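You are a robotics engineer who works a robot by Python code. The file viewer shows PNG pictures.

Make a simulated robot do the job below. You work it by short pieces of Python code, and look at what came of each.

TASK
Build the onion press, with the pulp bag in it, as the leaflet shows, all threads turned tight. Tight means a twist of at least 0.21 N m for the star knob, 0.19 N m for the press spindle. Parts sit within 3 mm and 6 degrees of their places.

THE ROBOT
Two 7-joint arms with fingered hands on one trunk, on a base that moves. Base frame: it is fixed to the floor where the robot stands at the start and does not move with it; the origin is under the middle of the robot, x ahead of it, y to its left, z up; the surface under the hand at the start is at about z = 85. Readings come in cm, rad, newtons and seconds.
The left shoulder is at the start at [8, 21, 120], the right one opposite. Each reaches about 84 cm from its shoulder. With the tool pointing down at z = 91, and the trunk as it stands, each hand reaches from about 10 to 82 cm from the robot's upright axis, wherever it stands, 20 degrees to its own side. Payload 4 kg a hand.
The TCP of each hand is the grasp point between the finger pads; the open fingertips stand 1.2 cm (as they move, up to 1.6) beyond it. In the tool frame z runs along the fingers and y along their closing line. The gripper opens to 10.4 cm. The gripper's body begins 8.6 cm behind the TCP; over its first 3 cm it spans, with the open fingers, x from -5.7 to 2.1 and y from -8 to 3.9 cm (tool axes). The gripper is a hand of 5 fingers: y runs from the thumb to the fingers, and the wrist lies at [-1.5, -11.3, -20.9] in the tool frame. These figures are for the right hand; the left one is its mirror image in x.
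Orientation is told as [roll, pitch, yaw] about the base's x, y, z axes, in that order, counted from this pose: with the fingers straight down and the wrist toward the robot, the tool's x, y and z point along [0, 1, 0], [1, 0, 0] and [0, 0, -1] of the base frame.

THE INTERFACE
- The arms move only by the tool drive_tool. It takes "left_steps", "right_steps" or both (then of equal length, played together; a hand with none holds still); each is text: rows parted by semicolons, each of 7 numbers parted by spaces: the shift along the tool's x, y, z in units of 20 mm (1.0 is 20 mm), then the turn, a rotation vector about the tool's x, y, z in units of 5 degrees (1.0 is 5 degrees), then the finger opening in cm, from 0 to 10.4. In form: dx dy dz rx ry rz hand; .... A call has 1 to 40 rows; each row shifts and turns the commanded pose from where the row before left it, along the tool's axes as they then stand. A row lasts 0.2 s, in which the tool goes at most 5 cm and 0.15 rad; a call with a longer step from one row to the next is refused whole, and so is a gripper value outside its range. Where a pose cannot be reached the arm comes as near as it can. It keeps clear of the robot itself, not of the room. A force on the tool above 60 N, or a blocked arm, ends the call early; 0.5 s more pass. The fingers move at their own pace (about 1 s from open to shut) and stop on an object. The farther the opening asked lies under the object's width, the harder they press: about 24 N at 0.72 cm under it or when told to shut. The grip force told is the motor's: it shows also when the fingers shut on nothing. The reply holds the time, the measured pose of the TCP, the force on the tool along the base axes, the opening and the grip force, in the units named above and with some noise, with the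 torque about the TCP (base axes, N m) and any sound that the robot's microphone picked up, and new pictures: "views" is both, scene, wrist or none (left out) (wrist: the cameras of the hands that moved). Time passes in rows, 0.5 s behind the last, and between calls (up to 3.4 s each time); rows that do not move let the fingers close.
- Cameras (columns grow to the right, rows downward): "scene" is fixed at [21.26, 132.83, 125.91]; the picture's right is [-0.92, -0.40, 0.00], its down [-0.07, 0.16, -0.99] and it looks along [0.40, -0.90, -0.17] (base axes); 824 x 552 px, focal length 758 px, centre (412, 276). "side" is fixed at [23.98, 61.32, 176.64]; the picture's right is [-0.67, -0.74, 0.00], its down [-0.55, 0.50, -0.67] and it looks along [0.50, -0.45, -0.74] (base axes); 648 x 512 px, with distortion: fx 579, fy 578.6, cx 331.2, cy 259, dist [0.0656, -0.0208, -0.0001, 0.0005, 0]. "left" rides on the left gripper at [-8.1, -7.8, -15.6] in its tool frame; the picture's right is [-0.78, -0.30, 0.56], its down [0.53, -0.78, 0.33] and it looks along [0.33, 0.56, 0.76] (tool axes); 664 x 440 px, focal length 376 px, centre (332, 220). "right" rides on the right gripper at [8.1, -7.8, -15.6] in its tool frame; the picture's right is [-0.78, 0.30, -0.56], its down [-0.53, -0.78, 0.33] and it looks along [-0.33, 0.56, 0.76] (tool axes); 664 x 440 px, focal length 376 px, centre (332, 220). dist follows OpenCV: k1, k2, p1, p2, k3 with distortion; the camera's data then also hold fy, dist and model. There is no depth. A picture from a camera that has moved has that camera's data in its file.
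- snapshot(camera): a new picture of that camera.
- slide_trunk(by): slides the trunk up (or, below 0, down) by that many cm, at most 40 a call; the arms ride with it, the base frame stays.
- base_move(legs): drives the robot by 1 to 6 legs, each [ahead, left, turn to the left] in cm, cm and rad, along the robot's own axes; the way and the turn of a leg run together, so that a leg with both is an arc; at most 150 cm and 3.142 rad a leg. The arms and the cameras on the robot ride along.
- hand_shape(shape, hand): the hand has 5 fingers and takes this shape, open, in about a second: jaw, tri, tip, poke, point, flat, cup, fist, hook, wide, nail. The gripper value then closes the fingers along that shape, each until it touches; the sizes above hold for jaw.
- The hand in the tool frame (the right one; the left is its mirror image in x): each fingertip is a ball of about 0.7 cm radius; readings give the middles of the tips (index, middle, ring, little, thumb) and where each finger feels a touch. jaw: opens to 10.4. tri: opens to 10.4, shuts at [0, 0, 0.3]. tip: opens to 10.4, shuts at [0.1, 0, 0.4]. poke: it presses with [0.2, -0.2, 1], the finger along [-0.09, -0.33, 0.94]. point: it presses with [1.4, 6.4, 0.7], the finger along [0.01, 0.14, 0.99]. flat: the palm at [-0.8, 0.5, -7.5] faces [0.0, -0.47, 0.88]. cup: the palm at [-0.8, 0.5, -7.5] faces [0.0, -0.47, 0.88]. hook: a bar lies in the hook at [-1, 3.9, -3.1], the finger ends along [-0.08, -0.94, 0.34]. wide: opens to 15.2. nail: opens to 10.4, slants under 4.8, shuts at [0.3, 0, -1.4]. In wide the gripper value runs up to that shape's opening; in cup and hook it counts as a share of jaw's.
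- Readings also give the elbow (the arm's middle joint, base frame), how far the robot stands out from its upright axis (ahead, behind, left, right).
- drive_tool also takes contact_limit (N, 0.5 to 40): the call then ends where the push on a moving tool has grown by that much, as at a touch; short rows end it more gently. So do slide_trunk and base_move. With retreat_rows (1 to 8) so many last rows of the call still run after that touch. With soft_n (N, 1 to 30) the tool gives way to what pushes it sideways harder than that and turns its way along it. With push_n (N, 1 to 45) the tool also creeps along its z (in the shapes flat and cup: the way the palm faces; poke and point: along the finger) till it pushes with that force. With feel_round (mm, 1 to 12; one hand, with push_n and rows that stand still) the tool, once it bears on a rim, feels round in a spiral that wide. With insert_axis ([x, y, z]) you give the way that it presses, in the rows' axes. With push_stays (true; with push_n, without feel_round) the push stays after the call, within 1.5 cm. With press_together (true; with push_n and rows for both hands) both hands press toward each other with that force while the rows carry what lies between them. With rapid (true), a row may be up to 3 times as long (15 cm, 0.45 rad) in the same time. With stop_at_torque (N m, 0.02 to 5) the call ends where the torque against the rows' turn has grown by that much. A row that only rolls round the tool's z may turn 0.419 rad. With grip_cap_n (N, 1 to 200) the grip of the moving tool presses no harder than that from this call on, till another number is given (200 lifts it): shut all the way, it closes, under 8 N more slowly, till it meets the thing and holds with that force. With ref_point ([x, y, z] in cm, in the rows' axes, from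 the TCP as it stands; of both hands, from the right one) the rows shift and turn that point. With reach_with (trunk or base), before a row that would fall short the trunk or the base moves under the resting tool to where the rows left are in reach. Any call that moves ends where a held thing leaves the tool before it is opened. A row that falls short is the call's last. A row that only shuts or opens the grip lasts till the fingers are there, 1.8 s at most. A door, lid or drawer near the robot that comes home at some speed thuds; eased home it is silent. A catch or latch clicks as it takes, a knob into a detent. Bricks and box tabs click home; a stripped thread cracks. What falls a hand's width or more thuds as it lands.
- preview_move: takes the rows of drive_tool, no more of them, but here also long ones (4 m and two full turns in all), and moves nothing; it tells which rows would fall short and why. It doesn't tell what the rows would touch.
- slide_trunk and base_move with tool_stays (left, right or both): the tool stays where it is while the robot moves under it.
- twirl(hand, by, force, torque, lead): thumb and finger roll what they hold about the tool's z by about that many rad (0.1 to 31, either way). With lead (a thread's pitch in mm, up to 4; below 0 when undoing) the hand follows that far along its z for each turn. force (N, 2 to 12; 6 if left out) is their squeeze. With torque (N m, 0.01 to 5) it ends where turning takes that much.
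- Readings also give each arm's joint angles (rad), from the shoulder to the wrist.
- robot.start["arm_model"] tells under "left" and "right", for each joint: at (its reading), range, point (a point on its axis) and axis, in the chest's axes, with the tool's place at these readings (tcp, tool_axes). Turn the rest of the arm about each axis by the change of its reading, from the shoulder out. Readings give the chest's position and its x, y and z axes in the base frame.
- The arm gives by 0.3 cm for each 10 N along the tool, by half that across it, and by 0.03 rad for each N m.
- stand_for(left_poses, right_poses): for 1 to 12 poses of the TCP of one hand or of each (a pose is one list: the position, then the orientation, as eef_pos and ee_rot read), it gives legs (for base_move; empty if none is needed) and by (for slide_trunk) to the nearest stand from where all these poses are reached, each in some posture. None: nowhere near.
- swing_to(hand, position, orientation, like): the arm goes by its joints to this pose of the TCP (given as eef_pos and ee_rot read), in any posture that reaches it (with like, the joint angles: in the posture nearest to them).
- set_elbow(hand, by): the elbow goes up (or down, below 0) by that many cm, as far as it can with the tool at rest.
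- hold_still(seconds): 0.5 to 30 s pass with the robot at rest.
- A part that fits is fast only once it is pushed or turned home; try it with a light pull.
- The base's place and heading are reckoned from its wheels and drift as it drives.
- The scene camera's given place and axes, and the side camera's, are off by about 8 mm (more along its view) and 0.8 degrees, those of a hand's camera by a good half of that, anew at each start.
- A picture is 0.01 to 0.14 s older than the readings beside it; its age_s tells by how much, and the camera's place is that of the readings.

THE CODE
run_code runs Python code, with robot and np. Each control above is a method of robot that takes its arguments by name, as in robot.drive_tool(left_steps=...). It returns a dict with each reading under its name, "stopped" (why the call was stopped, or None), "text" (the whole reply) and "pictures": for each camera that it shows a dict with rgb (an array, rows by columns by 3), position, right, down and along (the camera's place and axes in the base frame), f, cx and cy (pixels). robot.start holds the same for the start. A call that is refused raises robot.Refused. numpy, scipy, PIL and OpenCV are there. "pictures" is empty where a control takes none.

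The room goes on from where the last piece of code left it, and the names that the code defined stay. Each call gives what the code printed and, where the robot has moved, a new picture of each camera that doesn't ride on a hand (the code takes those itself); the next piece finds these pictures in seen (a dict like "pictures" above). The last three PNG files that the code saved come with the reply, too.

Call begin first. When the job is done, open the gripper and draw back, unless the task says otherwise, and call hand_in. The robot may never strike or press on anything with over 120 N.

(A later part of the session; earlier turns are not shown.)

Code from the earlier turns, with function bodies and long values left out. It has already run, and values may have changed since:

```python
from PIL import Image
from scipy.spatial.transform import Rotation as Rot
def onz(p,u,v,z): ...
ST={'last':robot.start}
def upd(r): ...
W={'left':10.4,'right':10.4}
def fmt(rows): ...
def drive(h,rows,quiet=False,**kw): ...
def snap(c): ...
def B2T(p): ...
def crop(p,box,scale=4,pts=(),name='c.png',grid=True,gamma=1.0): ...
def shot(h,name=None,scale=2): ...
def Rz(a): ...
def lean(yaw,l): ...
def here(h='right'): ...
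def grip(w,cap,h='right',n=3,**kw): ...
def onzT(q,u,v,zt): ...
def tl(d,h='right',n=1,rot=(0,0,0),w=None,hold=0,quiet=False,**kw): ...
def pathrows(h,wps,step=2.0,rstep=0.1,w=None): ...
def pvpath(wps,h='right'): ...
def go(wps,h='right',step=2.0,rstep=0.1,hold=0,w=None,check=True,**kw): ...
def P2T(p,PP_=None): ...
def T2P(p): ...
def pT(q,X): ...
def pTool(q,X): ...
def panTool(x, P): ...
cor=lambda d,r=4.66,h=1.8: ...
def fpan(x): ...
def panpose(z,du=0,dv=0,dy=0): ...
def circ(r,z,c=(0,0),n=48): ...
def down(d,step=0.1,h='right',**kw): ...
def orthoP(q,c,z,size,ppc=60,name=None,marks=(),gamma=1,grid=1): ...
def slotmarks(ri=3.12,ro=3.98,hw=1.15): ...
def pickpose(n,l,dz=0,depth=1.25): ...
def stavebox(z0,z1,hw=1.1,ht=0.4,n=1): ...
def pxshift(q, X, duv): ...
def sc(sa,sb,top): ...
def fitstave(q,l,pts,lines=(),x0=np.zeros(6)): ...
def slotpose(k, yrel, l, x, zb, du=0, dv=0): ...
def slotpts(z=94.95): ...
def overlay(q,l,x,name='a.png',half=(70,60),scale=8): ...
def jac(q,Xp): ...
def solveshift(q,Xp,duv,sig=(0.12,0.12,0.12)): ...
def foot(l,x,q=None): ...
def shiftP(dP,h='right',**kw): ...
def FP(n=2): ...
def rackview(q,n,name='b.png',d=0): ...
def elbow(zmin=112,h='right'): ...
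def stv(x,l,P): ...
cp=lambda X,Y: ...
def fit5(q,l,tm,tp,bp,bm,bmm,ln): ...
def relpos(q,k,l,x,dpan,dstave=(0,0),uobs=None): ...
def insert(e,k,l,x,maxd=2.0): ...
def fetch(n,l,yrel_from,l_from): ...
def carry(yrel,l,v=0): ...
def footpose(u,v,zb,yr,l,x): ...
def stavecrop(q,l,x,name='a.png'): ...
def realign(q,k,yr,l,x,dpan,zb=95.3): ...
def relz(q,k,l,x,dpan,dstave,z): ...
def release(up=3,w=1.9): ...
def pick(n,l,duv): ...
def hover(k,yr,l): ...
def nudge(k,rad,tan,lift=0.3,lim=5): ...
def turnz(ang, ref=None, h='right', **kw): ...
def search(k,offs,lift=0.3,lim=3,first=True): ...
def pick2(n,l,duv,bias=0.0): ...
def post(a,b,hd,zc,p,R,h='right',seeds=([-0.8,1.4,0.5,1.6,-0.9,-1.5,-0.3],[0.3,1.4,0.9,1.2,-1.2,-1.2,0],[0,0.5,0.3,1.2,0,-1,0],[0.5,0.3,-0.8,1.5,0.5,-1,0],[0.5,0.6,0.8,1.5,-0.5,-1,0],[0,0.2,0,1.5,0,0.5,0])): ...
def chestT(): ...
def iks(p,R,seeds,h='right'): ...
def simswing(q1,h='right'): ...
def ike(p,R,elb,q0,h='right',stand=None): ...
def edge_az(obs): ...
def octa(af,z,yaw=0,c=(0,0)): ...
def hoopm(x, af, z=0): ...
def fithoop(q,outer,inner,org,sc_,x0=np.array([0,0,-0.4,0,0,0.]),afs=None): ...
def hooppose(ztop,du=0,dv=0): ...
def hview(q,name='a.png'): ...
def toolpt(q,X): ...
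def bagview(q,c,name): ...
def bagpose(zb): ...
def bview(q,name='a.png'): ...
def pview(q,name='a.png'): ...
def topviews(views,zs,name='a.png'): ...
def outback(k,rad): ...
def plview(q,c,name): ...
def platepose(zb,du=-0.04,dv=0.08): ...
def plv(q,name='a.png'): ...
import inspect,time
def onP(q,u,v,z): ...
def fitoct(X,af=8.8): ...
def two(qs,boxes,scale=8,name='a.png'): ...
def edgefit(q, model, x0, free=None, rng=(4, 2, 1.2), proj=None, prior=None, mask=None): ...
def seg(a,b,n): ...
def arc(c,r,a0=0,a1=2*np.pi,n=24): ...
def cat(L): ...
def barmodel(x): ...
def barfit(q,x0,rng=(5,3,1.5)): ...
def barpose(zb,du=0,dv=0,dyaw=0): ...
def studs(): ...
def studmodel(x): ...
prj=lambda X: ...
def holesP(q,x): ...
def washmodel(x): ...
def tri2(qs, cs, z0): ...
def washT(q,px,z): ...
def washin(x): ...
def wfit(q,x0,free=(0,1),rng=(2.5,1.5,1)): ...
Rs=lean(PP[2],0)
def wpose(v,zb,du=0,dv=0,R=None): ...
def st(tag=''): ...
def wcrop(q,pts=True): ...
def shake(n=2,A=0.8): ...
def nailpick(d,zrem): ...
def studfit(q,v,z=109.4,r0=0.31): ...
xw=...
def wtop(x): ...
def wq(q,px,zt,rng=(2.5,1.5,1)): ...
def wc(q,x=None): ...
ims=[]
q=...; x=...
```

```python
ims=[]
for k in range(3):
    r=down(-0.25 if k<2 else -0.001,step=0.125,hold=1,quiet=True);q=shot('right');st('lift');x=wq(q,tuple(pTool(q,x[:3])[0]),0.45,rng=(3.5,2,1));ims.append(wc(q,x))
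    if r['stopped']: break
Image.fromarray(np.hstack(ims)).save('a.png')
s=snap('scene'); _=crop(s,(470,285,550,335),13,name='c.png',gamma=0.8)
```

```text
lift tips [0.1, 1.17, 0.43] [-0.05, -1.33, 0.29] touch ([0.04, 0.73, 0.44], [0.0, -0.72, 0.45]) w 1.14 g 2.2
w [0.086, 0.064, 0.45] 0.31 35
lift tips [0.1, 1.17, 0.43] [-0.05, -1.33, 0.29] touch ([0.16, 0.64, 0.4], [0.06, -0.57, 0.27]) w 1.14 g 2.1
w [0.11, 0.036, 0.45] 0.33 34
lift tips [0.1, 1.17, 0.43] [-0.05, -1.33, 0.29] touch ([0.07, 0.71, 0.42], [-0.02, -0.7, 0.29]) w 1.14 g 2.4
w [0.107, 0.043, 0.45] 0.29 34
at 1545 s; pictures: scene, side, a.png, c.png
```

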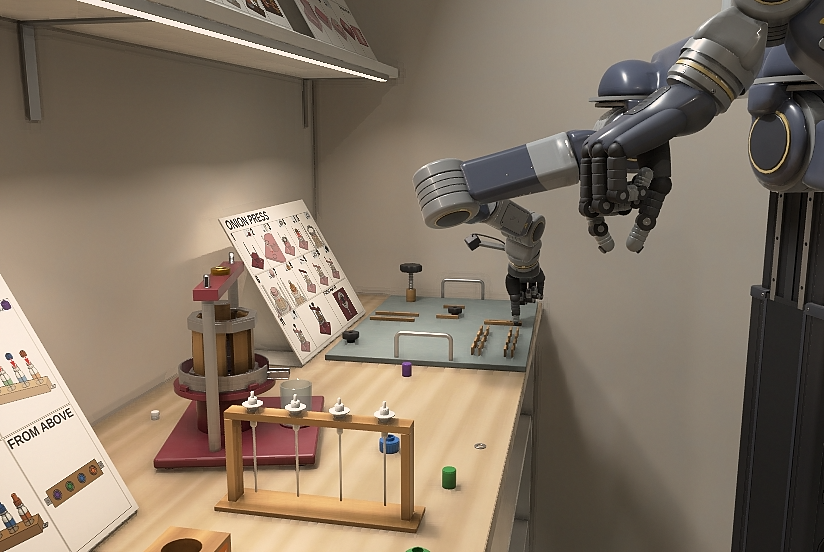

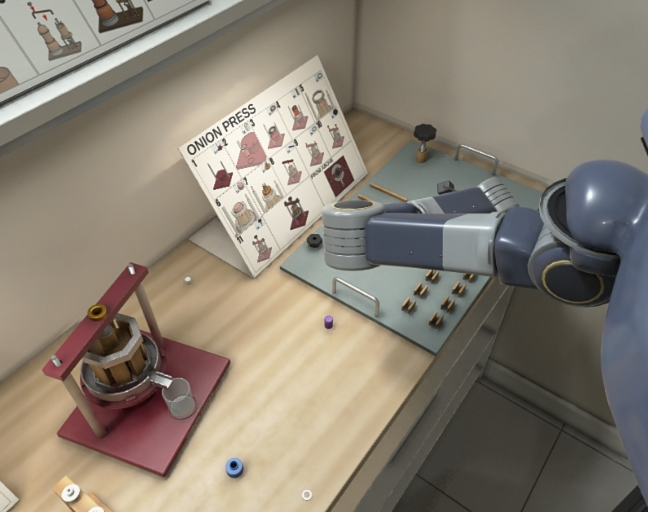

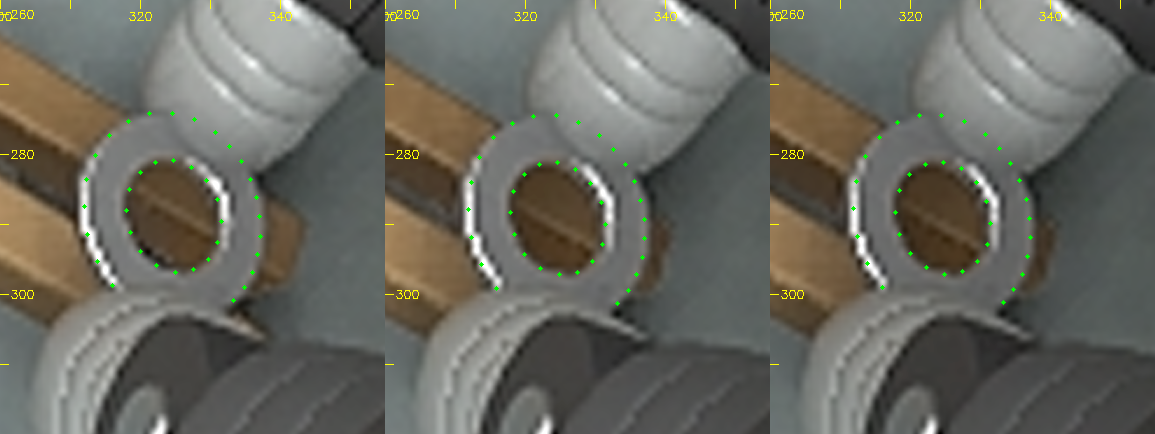

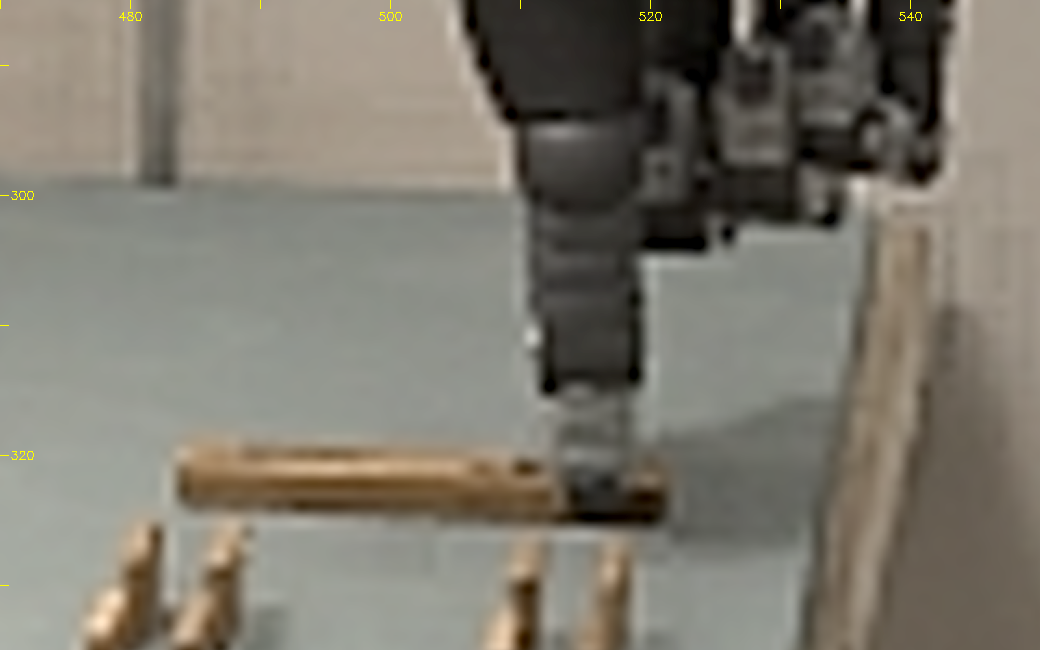

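```python
def wtrack(tag,ims):
    global x,q
    q=shot('right');st(tag);x=wq(q,tuple(pTool(q,x[:3])[0]),0.4,rng=(3,2,1));ims.append(wc(q,x))
ims=[]
r=tl([0,0,-0.3],n=1,quiet=True)
r=tl([9,0,0],n=9,quiet=True);wtrack('moved',ims)
if not r['stopped']:
    r=go([(np.array([73,-24,88.3]),lean(-1.2,0))],step=1.2,rstep=0.06,quiet=True,check=False);wtrack('moved2',ims)
def shake2():
    A=0.7
    rows=[[A,0,-0.3,0,0,.6,0]]*2+[[0,-A,0.3,0,0,-.6,0]]*2+[[-A,0,-0.3,0,0,-.6,0]]*2+[[0,A,0.3,0,0,.6,0]]*2
    return drive('right',rows*2,quiet=True)
for k in range(4):
    if r['stopped']: break
    r=shake2();wtrack('shake',ims)
while len(ims)<6: ims.append(ims[-1]*0)
Image.fromarray(np.vstack([np.hstack(ims[:3]),np.hstack(ims[3:6])])).save('a.png')
```

```text
moved tips [0.1, 1.17, 0.43] [-0.05, -1.33, 0.29] touch ([0.09, 0.7, 0.37], [-0.02, -0.8, 0.33]) w 1.14 g 2.1
w [0.141, -0.011, 0.4] 0.26 35
moved2 tips [0.1, 1.17, 0.43] [-0.05, -1.33, 0.29] touch ([0.12, 0.74, 0.37], [0.03, -0.77, 0.34]) w 1.14 g 2.3
w [0.122, 0.002, 0.4] 0.25 35
shake tips [0.11, 1.04, 0.38] [0.07, -1.29, 0.2] touch ([0.13, 0.61, 0.27], [0.09, -0.86, 0.29]) w 1.24 g 1.9
w [0.15, -0.138, 0.4] 0.23 33
right pos [79.71 -5.62 88.93] rot [-0.001, -0.002, -1.059] F [0.4, -0.3, -0.2] T [0.03, 0.0, 0.0] w 0.02 g 1.2 stop stopped in row 13 (right hand): the held thing left the tool; the commanded pose is now the measured one
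   > right joints allow a turn about the tool's z of: [0.0, 0.0]
   > stopped in row 13 (right hand): the held thing left the tool; the commanded pose is now the measured one
shake tips [0.22, 0.4, 0.4] [-0.01, -0.75, 0.26] touch None w 0.02 g 2.2
w [0.257, -0.218, 0.4] 0.08 14
at 1560 s; pictures: scene, side, a.png
```

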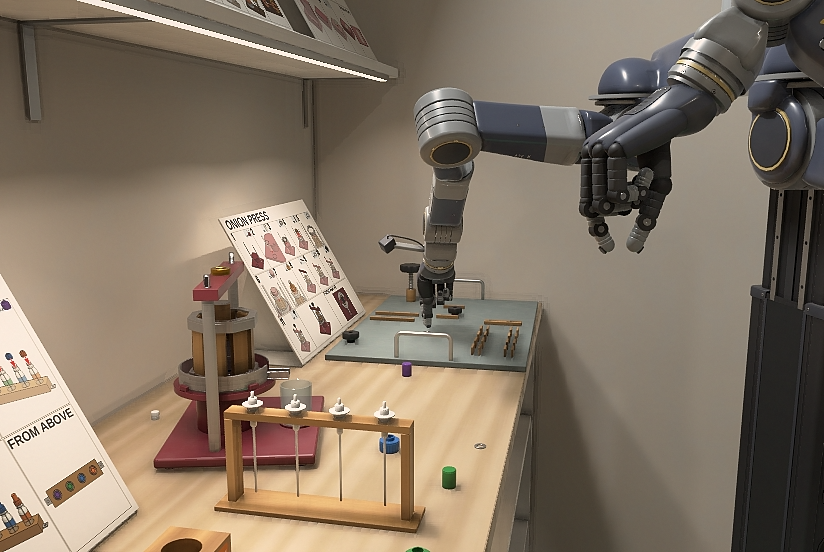

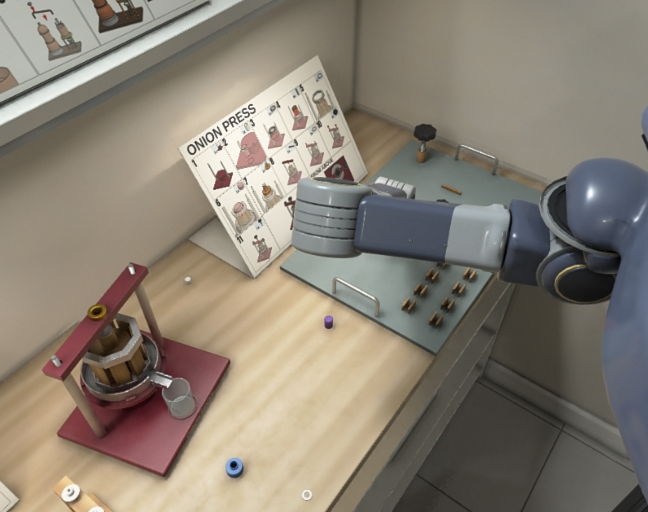

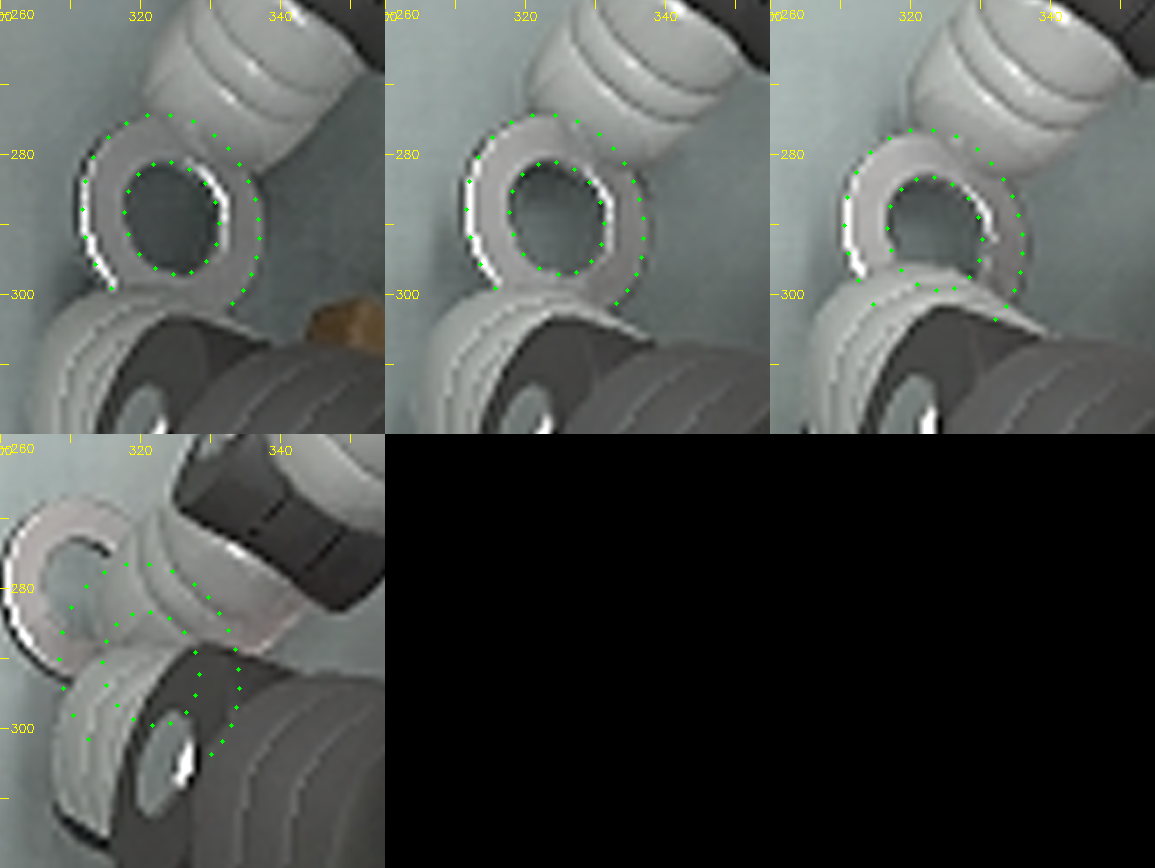

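```python
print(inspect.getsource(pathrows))
from scipy.spatial.transform import Slerp
def smooth(wps,vmax=3.0,h='right',w=None,rmax=0.12,**kw):
    # one call (<=40 rows), bezier through control poses, cosine ramps
    p0,R0_=here(h) if 'h' in inspect.signature(here).parameters else here()
    P=np.array([p0]+[np.array(p,float) for p,_ in wps]);R1=wps[-1][1]
    t=np.linspace(0,1,400);from math import comb
    n=len(P)-1;C=sum(comb(n,k)*(t**k*(1-t)**(n-k))[:,None]*P[k] for k in range(n+1))
    s=np.r_[0,np.cumsum(np.linalg.norm(np.diff(C,axis=0),axis=1))];L=s[-1]
    rv=Rot.from_matrix(R0_.T@R1).as_rotvec();ang=np.linalg.norm(rv)
    T=max(L/vmax,ang/rmax)/0.2;nr=int(min(8,max(3,np.ceil(T))));N=int(np.ceil(T))+nr
    assert N<=39,('too long',N,L)
    v=np.ones(N);ramp=(1-np.cos(np.pi*(np.arange(nr)+.5)/nr))/2;v[:nr]*=ramp;v[-nr:]*=ramp[::-1];f=np.cumsum(v)/v.sum()
    rows=[];pp,Rp=p0,R0_;w=W[h] if w is None else w
    for fi in f:
        p=np.array([np.interp(fi*L,s,C[:,k]) for k in range(3)]) if L>1e-6 else p0;R=R0_@Rot.from_rotvec(rv*fi).as_matrix()
        rows.append(list(Rp.T@(p-pp)/2)+list(np.degrees(Rot.from_matrix(Rp.T@R).as_rotvec())/5)+[w]);pp,Rp=p,R
    return drive(h,rows,quiet=True,**kw)
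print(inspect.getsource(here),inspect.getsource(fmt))
wp2=B2T(onz(q,312,280,86.25));print(wp2)
tl([0,0,-2],n=2,w=2.6,quiet=True)
Rn=lean(-0.2,0)
go([(wp2+[0,0,5],Rn)],quiet=True)
upd(robot.hand_shape(shape='nail',hand='right'));W['right']=ST['last']['right_width']
go([(wp2+[0,0,0.7]-Rn@[0.2,0,0],Rn)],w=2.6,step=0.8,hold=3,quiet=True)
elbow(112)
q=shot('right');_=crop(q,(280,220,400,340),9,name='a.png',gamma=1.0)
```

```text
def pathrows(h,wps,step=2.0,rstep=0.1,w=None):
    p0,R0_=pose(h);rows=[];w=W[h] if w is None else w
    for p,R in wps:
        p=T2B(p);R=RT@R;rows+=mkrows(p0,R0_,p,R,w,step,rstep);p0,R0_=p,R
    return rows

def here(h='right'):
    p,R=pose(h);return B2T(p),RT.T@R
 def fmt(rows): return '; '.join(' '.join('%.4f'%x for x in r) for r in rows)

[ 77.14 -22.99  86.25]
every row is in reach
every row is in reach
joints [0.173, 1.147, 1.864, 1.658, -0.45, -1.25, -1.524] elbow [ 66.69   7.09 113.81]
at 1567 s; pictures: scene, side, a.png
```

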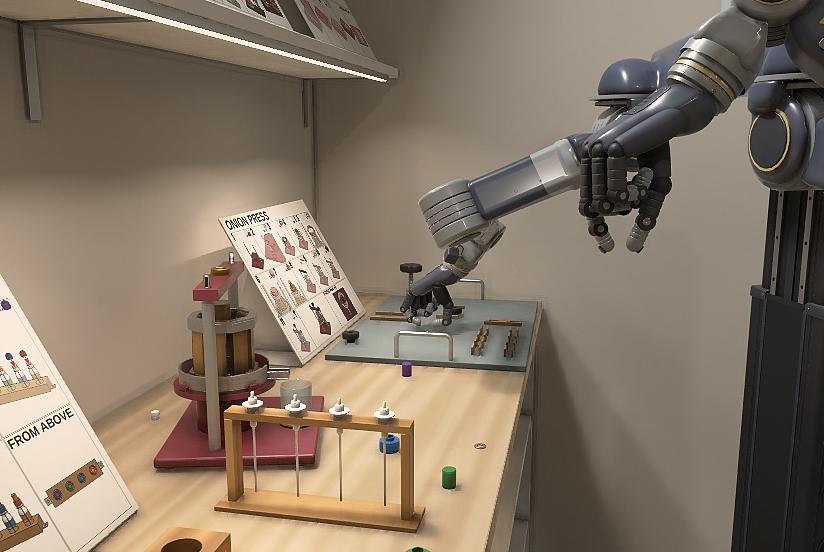

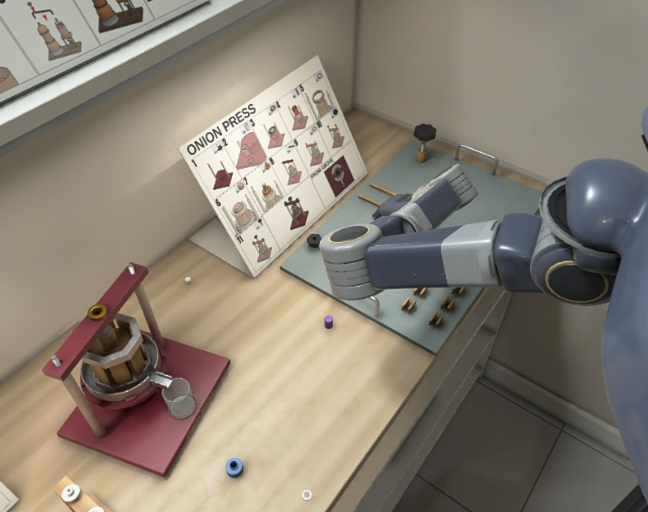

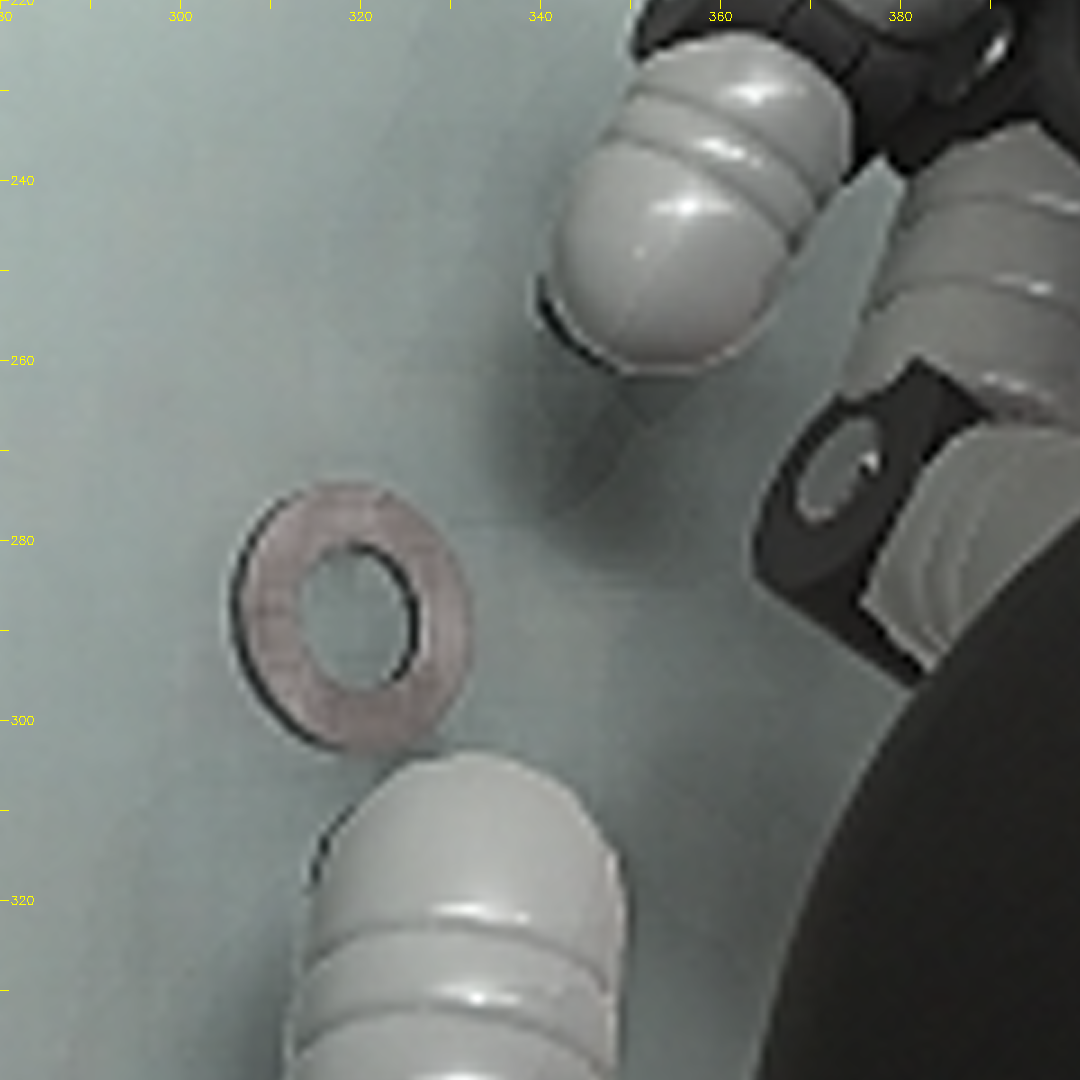

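```python
def nailpick(px,zt,xt=0.17,cap=2.5):
    global q
    x=wq(q,px,zt)
    tl([x[0]-xt,x[1]+0.12,zt+0.84-0.5],n=2,hold=2,quiet=True)
    r=down(1.0,step=0.08,contact_limit=2.5,quiet=True);st('down')
    q=shot('right');x=wq(q,tuple(pTool(q,[xt,-0.12,-0.84])[0]),-0.84,rng=(3.5,2,1));ims=[wcrop(q,False)]
    r=grip(0,cap,n=4,push_n=3,quiet=True);st('shut')
    rows=[[0,0,-d/2,0,0,0,0] for d in (0.05,0.12,0.2,0.2,0.12,0.05)];r=drive('right',rows,quiet=True);st('lift')
    q=shot('right');x=wfit(q,np.r_[xt,-0.15,-0.78,0,0,0.81,0.43],rng=(4,2,1));ims.append(crop(q,(305,255,355,305),8,pTool(q,washin(x)[0]),name=None,gamma=0.8))
    return x,ims
def ntrack(tag,ims):
    global xw,q
    q=shot('right');st(tag);xw=wfit(q,xw);ims.append(wcrop(q))
def sheet(ims,n=3,name='a.png'):
    ims=list(ims)
    while len(ims)%n: ims.append(ims[-1]*0)
    Image.fromarray(np.vstack([np.hstack(ims[i:i+n]) for i in range(0,len(ims),n)])).save(name)
zt=here()[0][2]-86.27;print(zt)
xw,ims=nailpick((319.8,288.4),zt)
p0=here()[0]
for dp,yw in (([2,4,0.8],-0.05),([0,0,0],-0.2),([2,4,0.8],-0.05),([0,0,0],-0.2)):
    r=smooth([(p0+dp,lean(yw,0))]);ntrack('sm',ims)
    if r['stopped']: break
sheet(ims)
```

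```text
0.6199999999999903
w [0.289, 0.017, 0.62] 0.17 35
right pos [80.33 -6.86 85.43] rot [0.0, 0.006, 0.001] F [0.1, 0.2, 1.7] T [0.0, -0.03, -0.01] w 2.71 g 0.1 stop stopped in row 9 (right hand): the force on the tool changed by as much as was asked; the commanded pose now lies on the row's line, as far along as the tool got
   > right_touch: [[0.6, 1.58, -0.68], -, -, -, -]
   > right joints allow a turn about the tool's z of: [1.047, -2.443]
   > stopped in row 9 (right hand): the force on the tool changed by as much as was asked; the commanded pose now lies on the row's line, as far along as the tool got
down tips [0.18, 2.05, -1.43] [0.1, -2.05, -1.49] touch ([0.6, 1.58, -0.68], None) w 2.71 g 0.1
w [0.153, -0.137, -0.84] 0.06 34
shut tips [0.38, 1.03, -1.36] [0.24, -1.48, -1.42] touch ([0.48, 0.95, -0.66], [0.21, -0.97, -0.66]) w 0.79 g 3.1
lift tips [0.38, 1.03, -1.36] [0.29, -1.38, -1.47] touch ([0.17, 0.53, -0.68], [0.08, -1.0, -0.68]) w 0.72 g 2.6
wash [0.4, -0.284, -0.78, 0.0, 0.0, 0.81, 0.43] 0.32 34
sm tips [0.38, 1.03, -1.36] [0.29, -1.38, -1.47] touch ([0.13, 0.52, -0.68], [0.06, -1.02, -0.67]) w 0.72 g 2.1
wash [0.417, -0.306, -0.78, 0.0, 0.0, 0.81, 0.43] 0.39 31
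sm tips [0.38, 1.03, -1.36] [0.29, -1.38, -1.47] touch ([0.2, 0.45, -0.69], [0.05, -1.06, -0.62]) w 0.72 g 2.4
wash [0.389, -0.28, -0.78, 0.0, 0.0, 0.81, 0.43] 0.31 35
sm tips [0.38, 1.03, -1.36] [0.29, -1.38, -1.47] touch ([0.19, 0.51, -0.78], [0.13, -0.97, -0.69]) w 0.72 g 1.8
wash [0.395, -0.294, -0.78, 0.0, 0.0, 0.81, 0.43] 0.28 28
sm tips [0.38, 1.03, -1.36] [0.29, -1.38, -1.47] touch ([0.19, 0.45, -0.71], [0.18, -0.99, -0.67]) w 0.72 g 2.6
wash [0.394, -0.243, -0.78, 0.0, 0.0, 0.81, 0.43] 0.31 33
at 1590 s; pictures: scene, side, a.png
```

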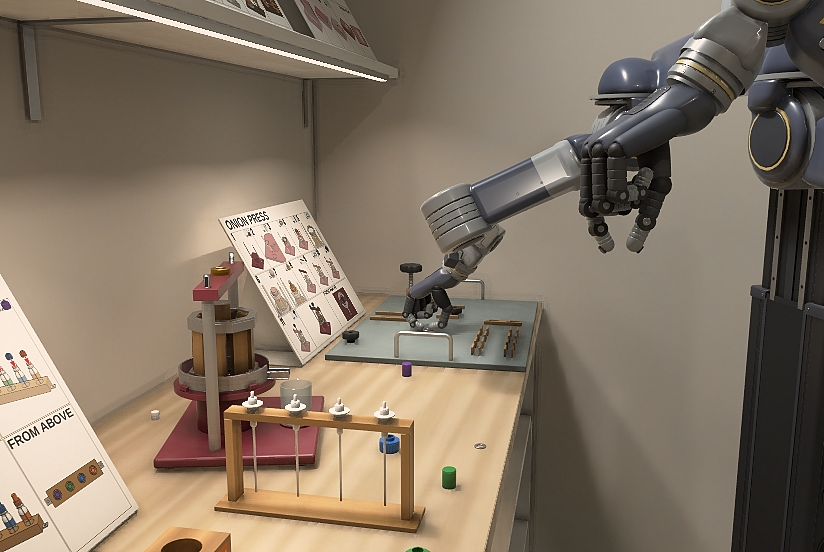

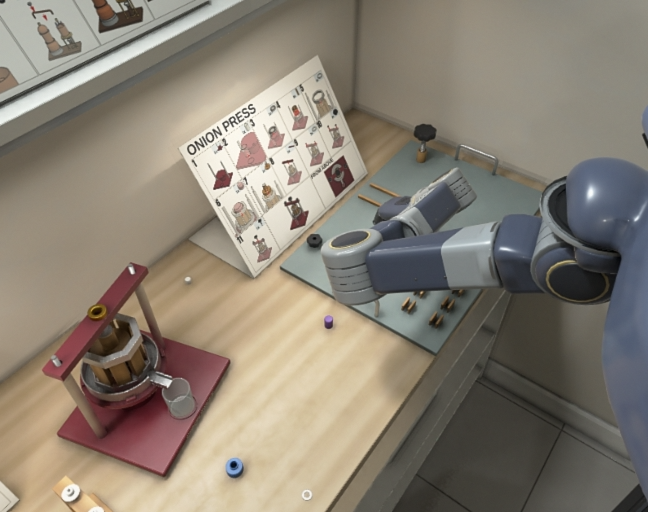

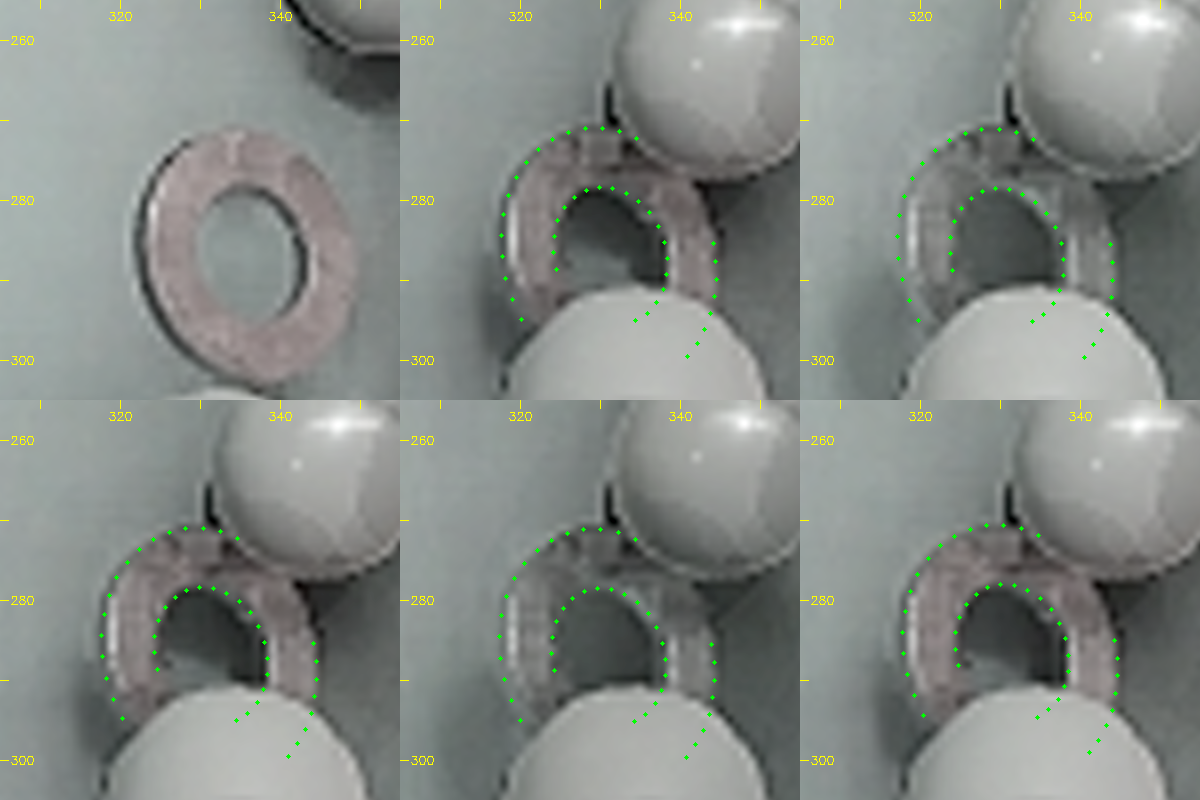

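```python
xw0=xw.copy();f0=np.array(ST['last']['right_fingertips'])[[0,4]]
def carry(legs,ims,tol=0.13):
    for lg in legs:
        r=smooth(lg)
        ntrack('leg',ims);print('   at',here()[0],ST['last']['right_joint angles'])
        if r['stopped'] or ST['last'].get('right_touch') is None: print('LOST');return False
        if np.hypot(*(xw-xw0)[:2])>tol: print('SHIFTED');return False
    return True
ims=[]
legs=[[([78,-22,91],None),([82,-10,92],lean(-0.05,0))],[([85,6,92.5],lean(0.15,0))],[([89,13,94],None),([90,14,103],Rs)]]
pvpath([l[-1] for l in legs]+[wpose(-8.84,110.2,0,-4),wpose(-8.84,108.8)],'right')
ok=carry(legs,ims);sheet(ims)
```

```text
every row is in reach
leg tips [0.38, 1.03, -1.36] [0.29, -1.38, -1.47] touch ([0.18, 0.52, -0.74], [0.24, -1.03, -0.73]) w 0.72 g 2.5
wash [0.422, -0.29, -0.78, 0.0, 0.0, 0.81, 0.43] 0.31 33
   at [81.86 -9.82 91.84] [-0.239, 1.278, 1.836, 1.801, -0.574, -1.196, -1.365]
leg tips [0.38, 1.03, -1.36] [0.29, -1.38, -1.47] touch ([0.16, 0.45, -0.64], [0.28, -0.99, -0.7]) w 0.72 g 2.5
wash [0.438, -0.313, -0.78, 0.0, 0.0, 0.81, 0.43] 0.36 34
   at [85.09  6.02 92.63] [-0.597, 1.374, 1.862, 1.721, -0.709, -0.988, -1.19]
leg tips [0.38, 1.03, -1.36] [0.29, -1.38, -1.47] touch ([0.21, 0.46, -0.71], [0.23, -0.93, -0.63]) w 0.72 g 2.6
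wash [0.443, -0.303, -0.78, 0.0, 0.0, 0.81, 0.43] 0.32 31
   at [ 90.08  13.94 103.  ] [-0.614, 1.599, 1.676, 1.529, -1.082, -1.04, -0.955]
at 1613 s; pictures: scene, side, a.png
```

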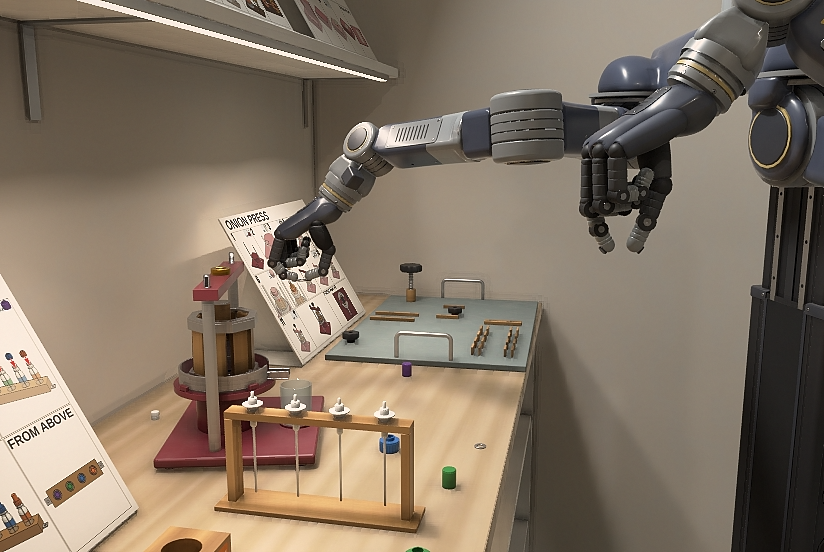

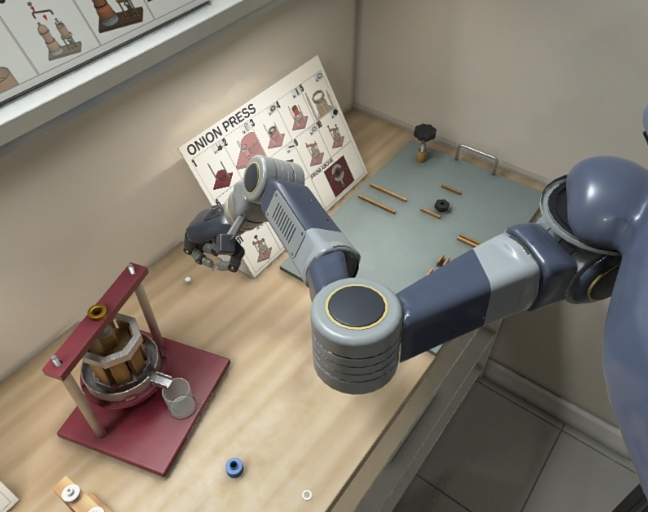

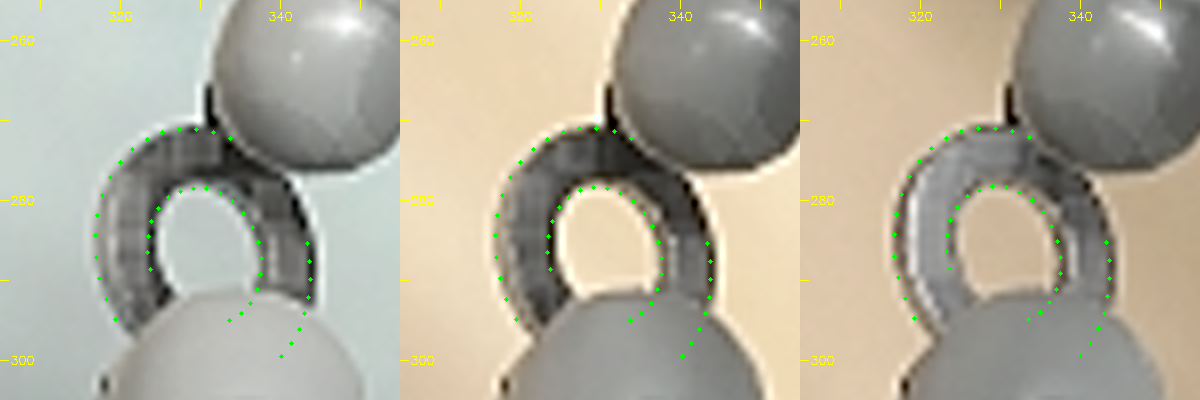

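```python
WC=onzT(q,330.5,286.1,-0.69);print(WC)
def wpose(v,zb,du=0,dv=0,R=None):
    R=Rs if R is None else R
    return P2T([du,v+dv,zb])-R@(WC+[0,0,0.08]),R
ims=[]
legs=[[([91,15,109.5],None),wpose(-8.84,110.3,-0.5,-4)],[wpose(-8.84,109.8,0,-1.8)]]
ok=carry(legs,ims)
upd(robot.hold_still(seconds=0.5));q=shot('right')
xs,ds=studfit(q,-8.84)
_=crop(q,(270,235,370,315),12,np.vstack([pTool(q,circ(0.8,WC[2],WC[:2],24)),pTool(q,circ(0.42,WC[2],WC[:2],16)),pT(q,P2T(circ(0.31,109.4,xs[:2],12)))]),name='a.png',gamma=0.8)
s=snap('scene'); _=crop(s,(200,225,280,285),14,name='c.png',gamma=0.8)
```

```text
[ 0.41 -0.22 -0.69]
leg tips [0.38, 1.03, -1.36] [0.29, -1.38, -1.47] touch ([0.27, 0.56, -0.76], [0.16, -0.93, -0.65]) w 0.72 g 2.7
wash [0.405, -0.285, -0.78, 0.0, 0.0, 0.81, 0.43] 0.36 36
   at [ 97.27  20.58 109.96] [-0.489, 1.693, 1.555, 1.072, -1.356, -1.068, -0.534]
leg tips [0.38, 1.03, -1.36] [0.29, -1.38, -1.47] touch ([0.25, 0.53, -0.73], [0.23, -0.88, -0.77]) w 0.72 g 2.2
wash [0.4, -0.28, -0.78, 0.0, 0.0, 0.81, 0.43] 0.34 36
   at [ 96.99  22.95 109.14] [-0.513, 1.667, 1.543, 1.033, -1.361, -1.051, -0.464]
stud [  0.04  -8.85 109.4    0.31] 0.22 20 tool [ 2.18 -0.07 -0.3 ]
at 1624 s; pictures: scene, side, a.png, c.png
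```

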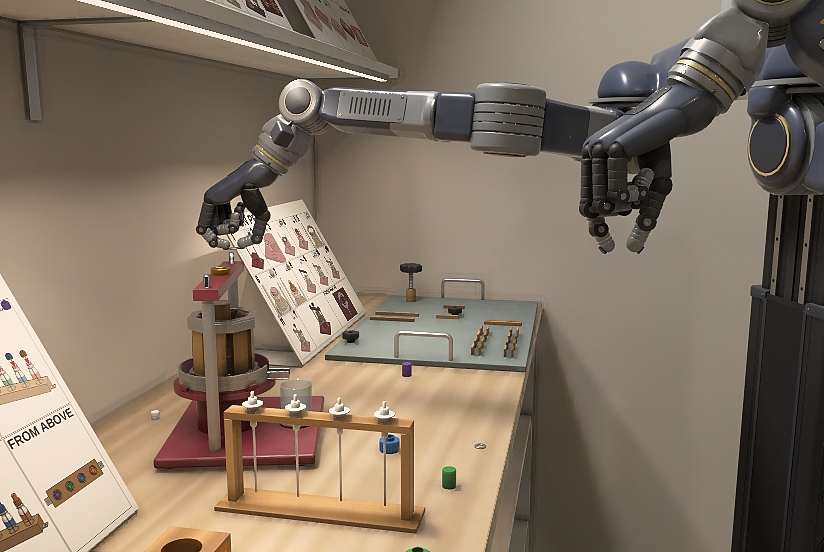

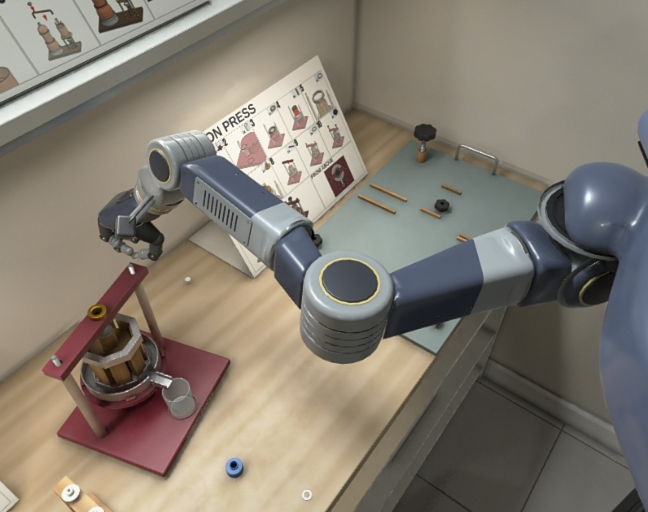

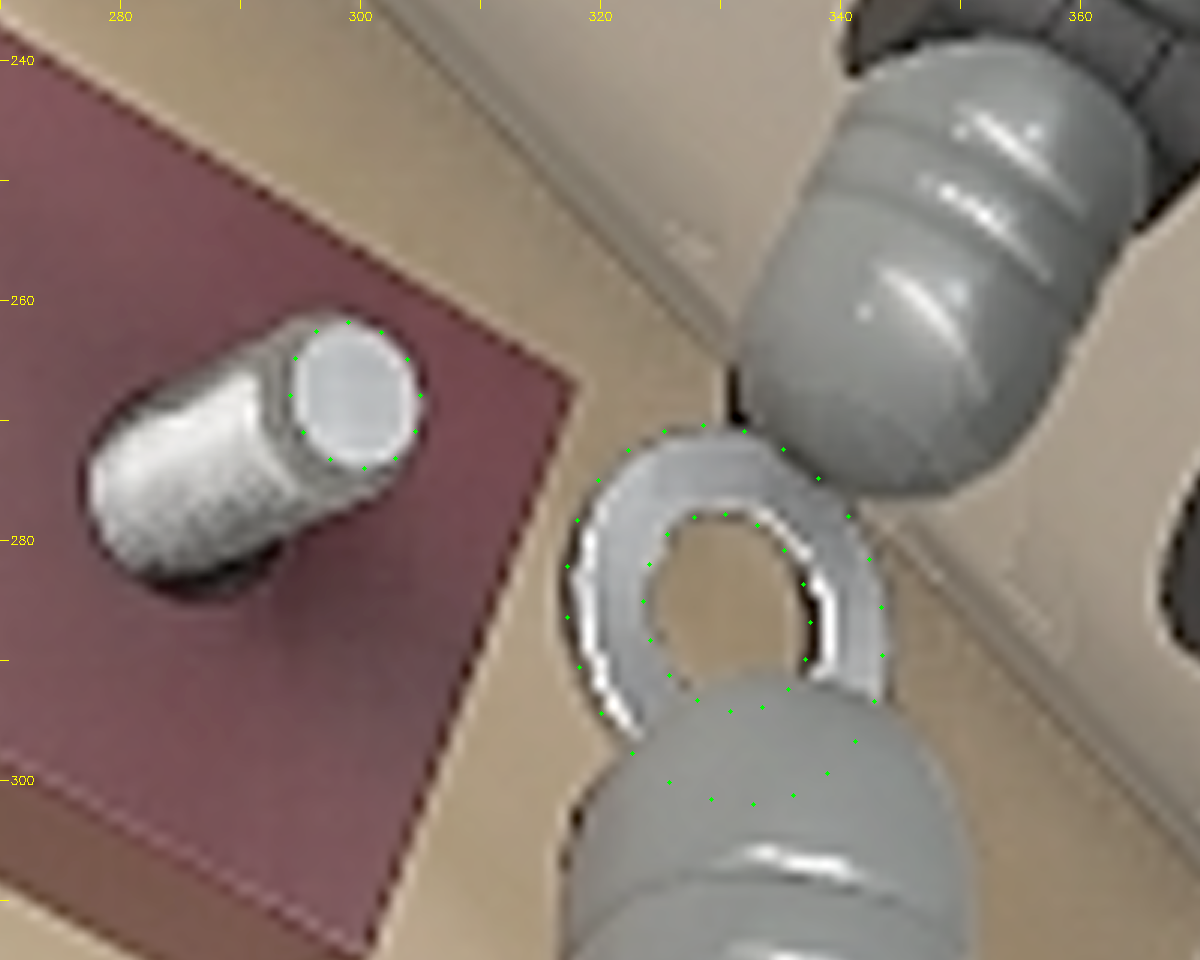

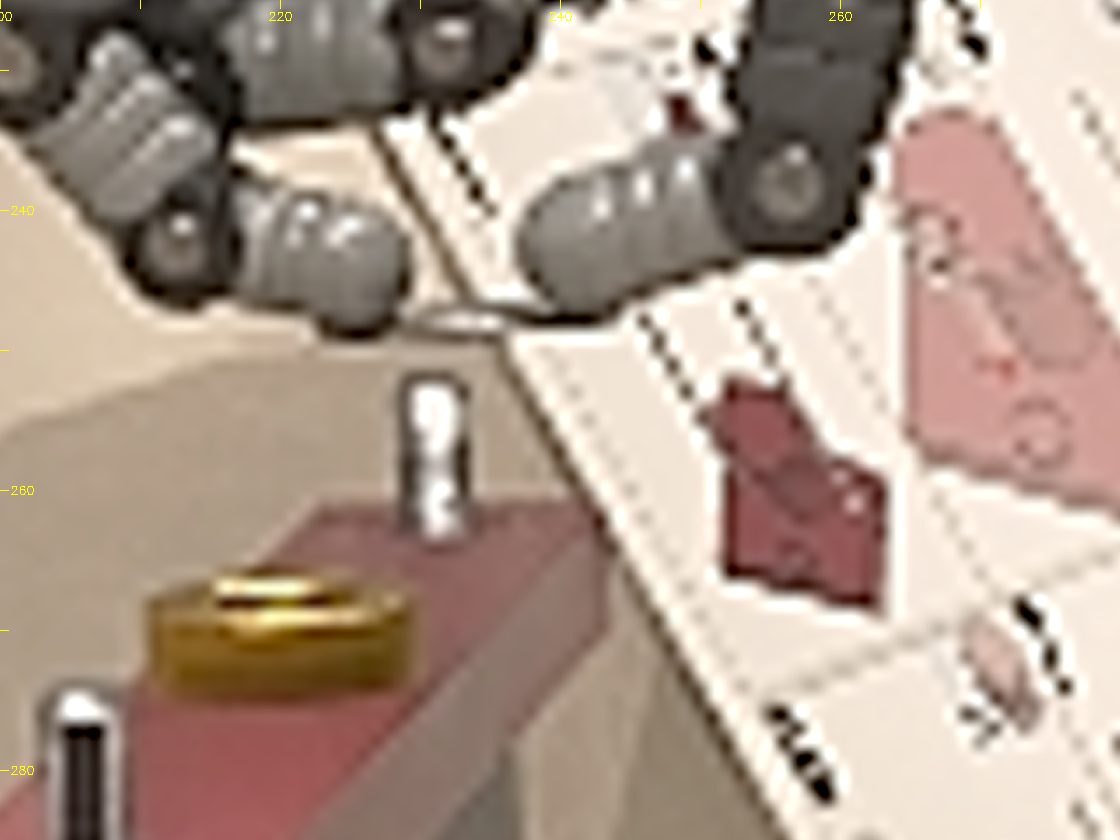

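```python
WC=np.array([0.39,-0.245,-0.69])
def stl(d,T=1.6,w=None,hold=0,**kw):
    N=int(round(T/0.2));v=np.sin(np.pi*(np.arange(N)+.5)/N)**2;v/=v.sum();w=W['right'] if w is None else w
    return drive('right',[list(np.array(d)*vi/2)+[0,0,0,w] for vi in v]+[[0,0,0,0,0,0,w]]*hold,quiet=True,**kw)
stl([1.80,0.16,0],2.0);stl([0,0,0.15],1.0)
def wv(q,gap): return crop(q,(310,262,352,304),16,np.vstack([pTool(q,circ(0.31,WC[2]+gap,WC[:2],16))]),name=None,gamma=0.9)
q=shot('right');st();i1=wv(q,0.2)
s=snap('scene'); i2=crop(s,(211,230,253,272),16,name=None,gamma=0.8)
Image.fromarray(np.hstack([i1,i2])).save('a.png');print(toolpt(q,WC))
```

```text
tips [0.38, 1.03, -1.36] [0.29, -1.38, -1.47] touch ([0.13, 0.51, -0.72], [0.15, -0.92, -0.76]) w 0.72 g 3.3
[  0.01  -8.89 109.6 ]
at 1628 s; pictures: scene, side, a.png
```

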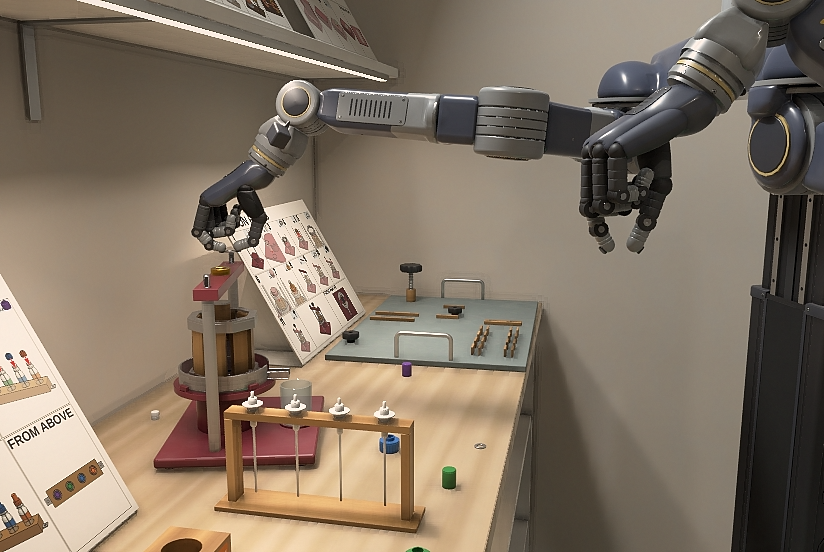

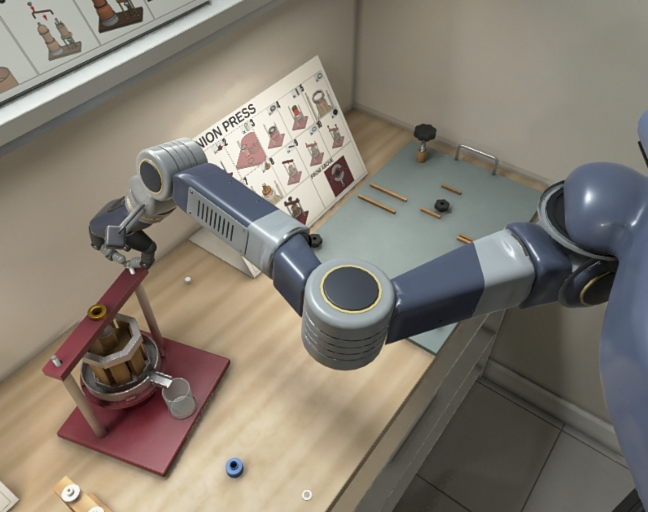

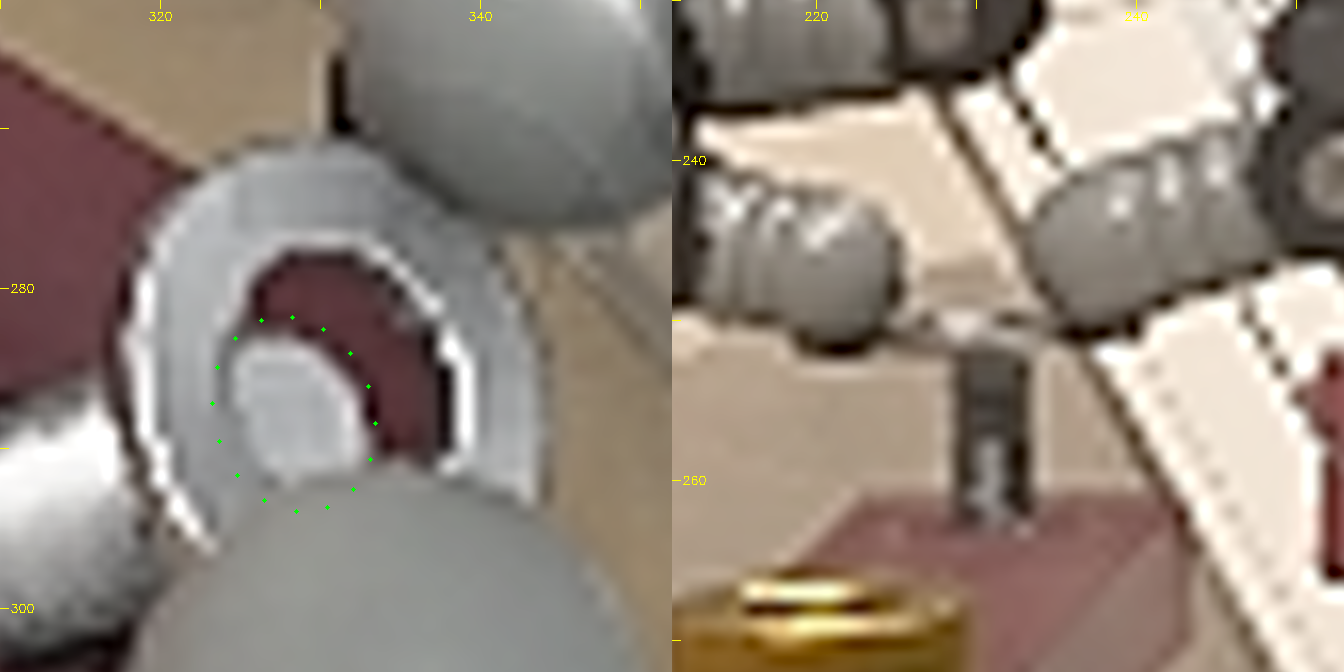

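```python
stl([0.01,-0.10,0],0.8);stl([0,0,0.14],1.0)
q=shot('right');st();i1=wv(q,0.06)
s=snap('scene'); i2=crop(s,(211,230,253,272),16,name=None,gamma=0.8)
Image.fromarray(np.hstack([i1,i2])).save('a.png');print(toolpt(q,WC),ST['last']['right_mean force'])
```

```text
tips [0.38, 1.03, -1.36] [0.29, -1.38, -1.47] touch ([0.24, 0.53, -0.76], [0.22, -0.89, -0.68]) w 0.72 g 2.3
[ -0.08  -8.7  109.39] [-0.2, -0.13, -0.22]
at 1630 s; pictures: scene, side, a.png
```

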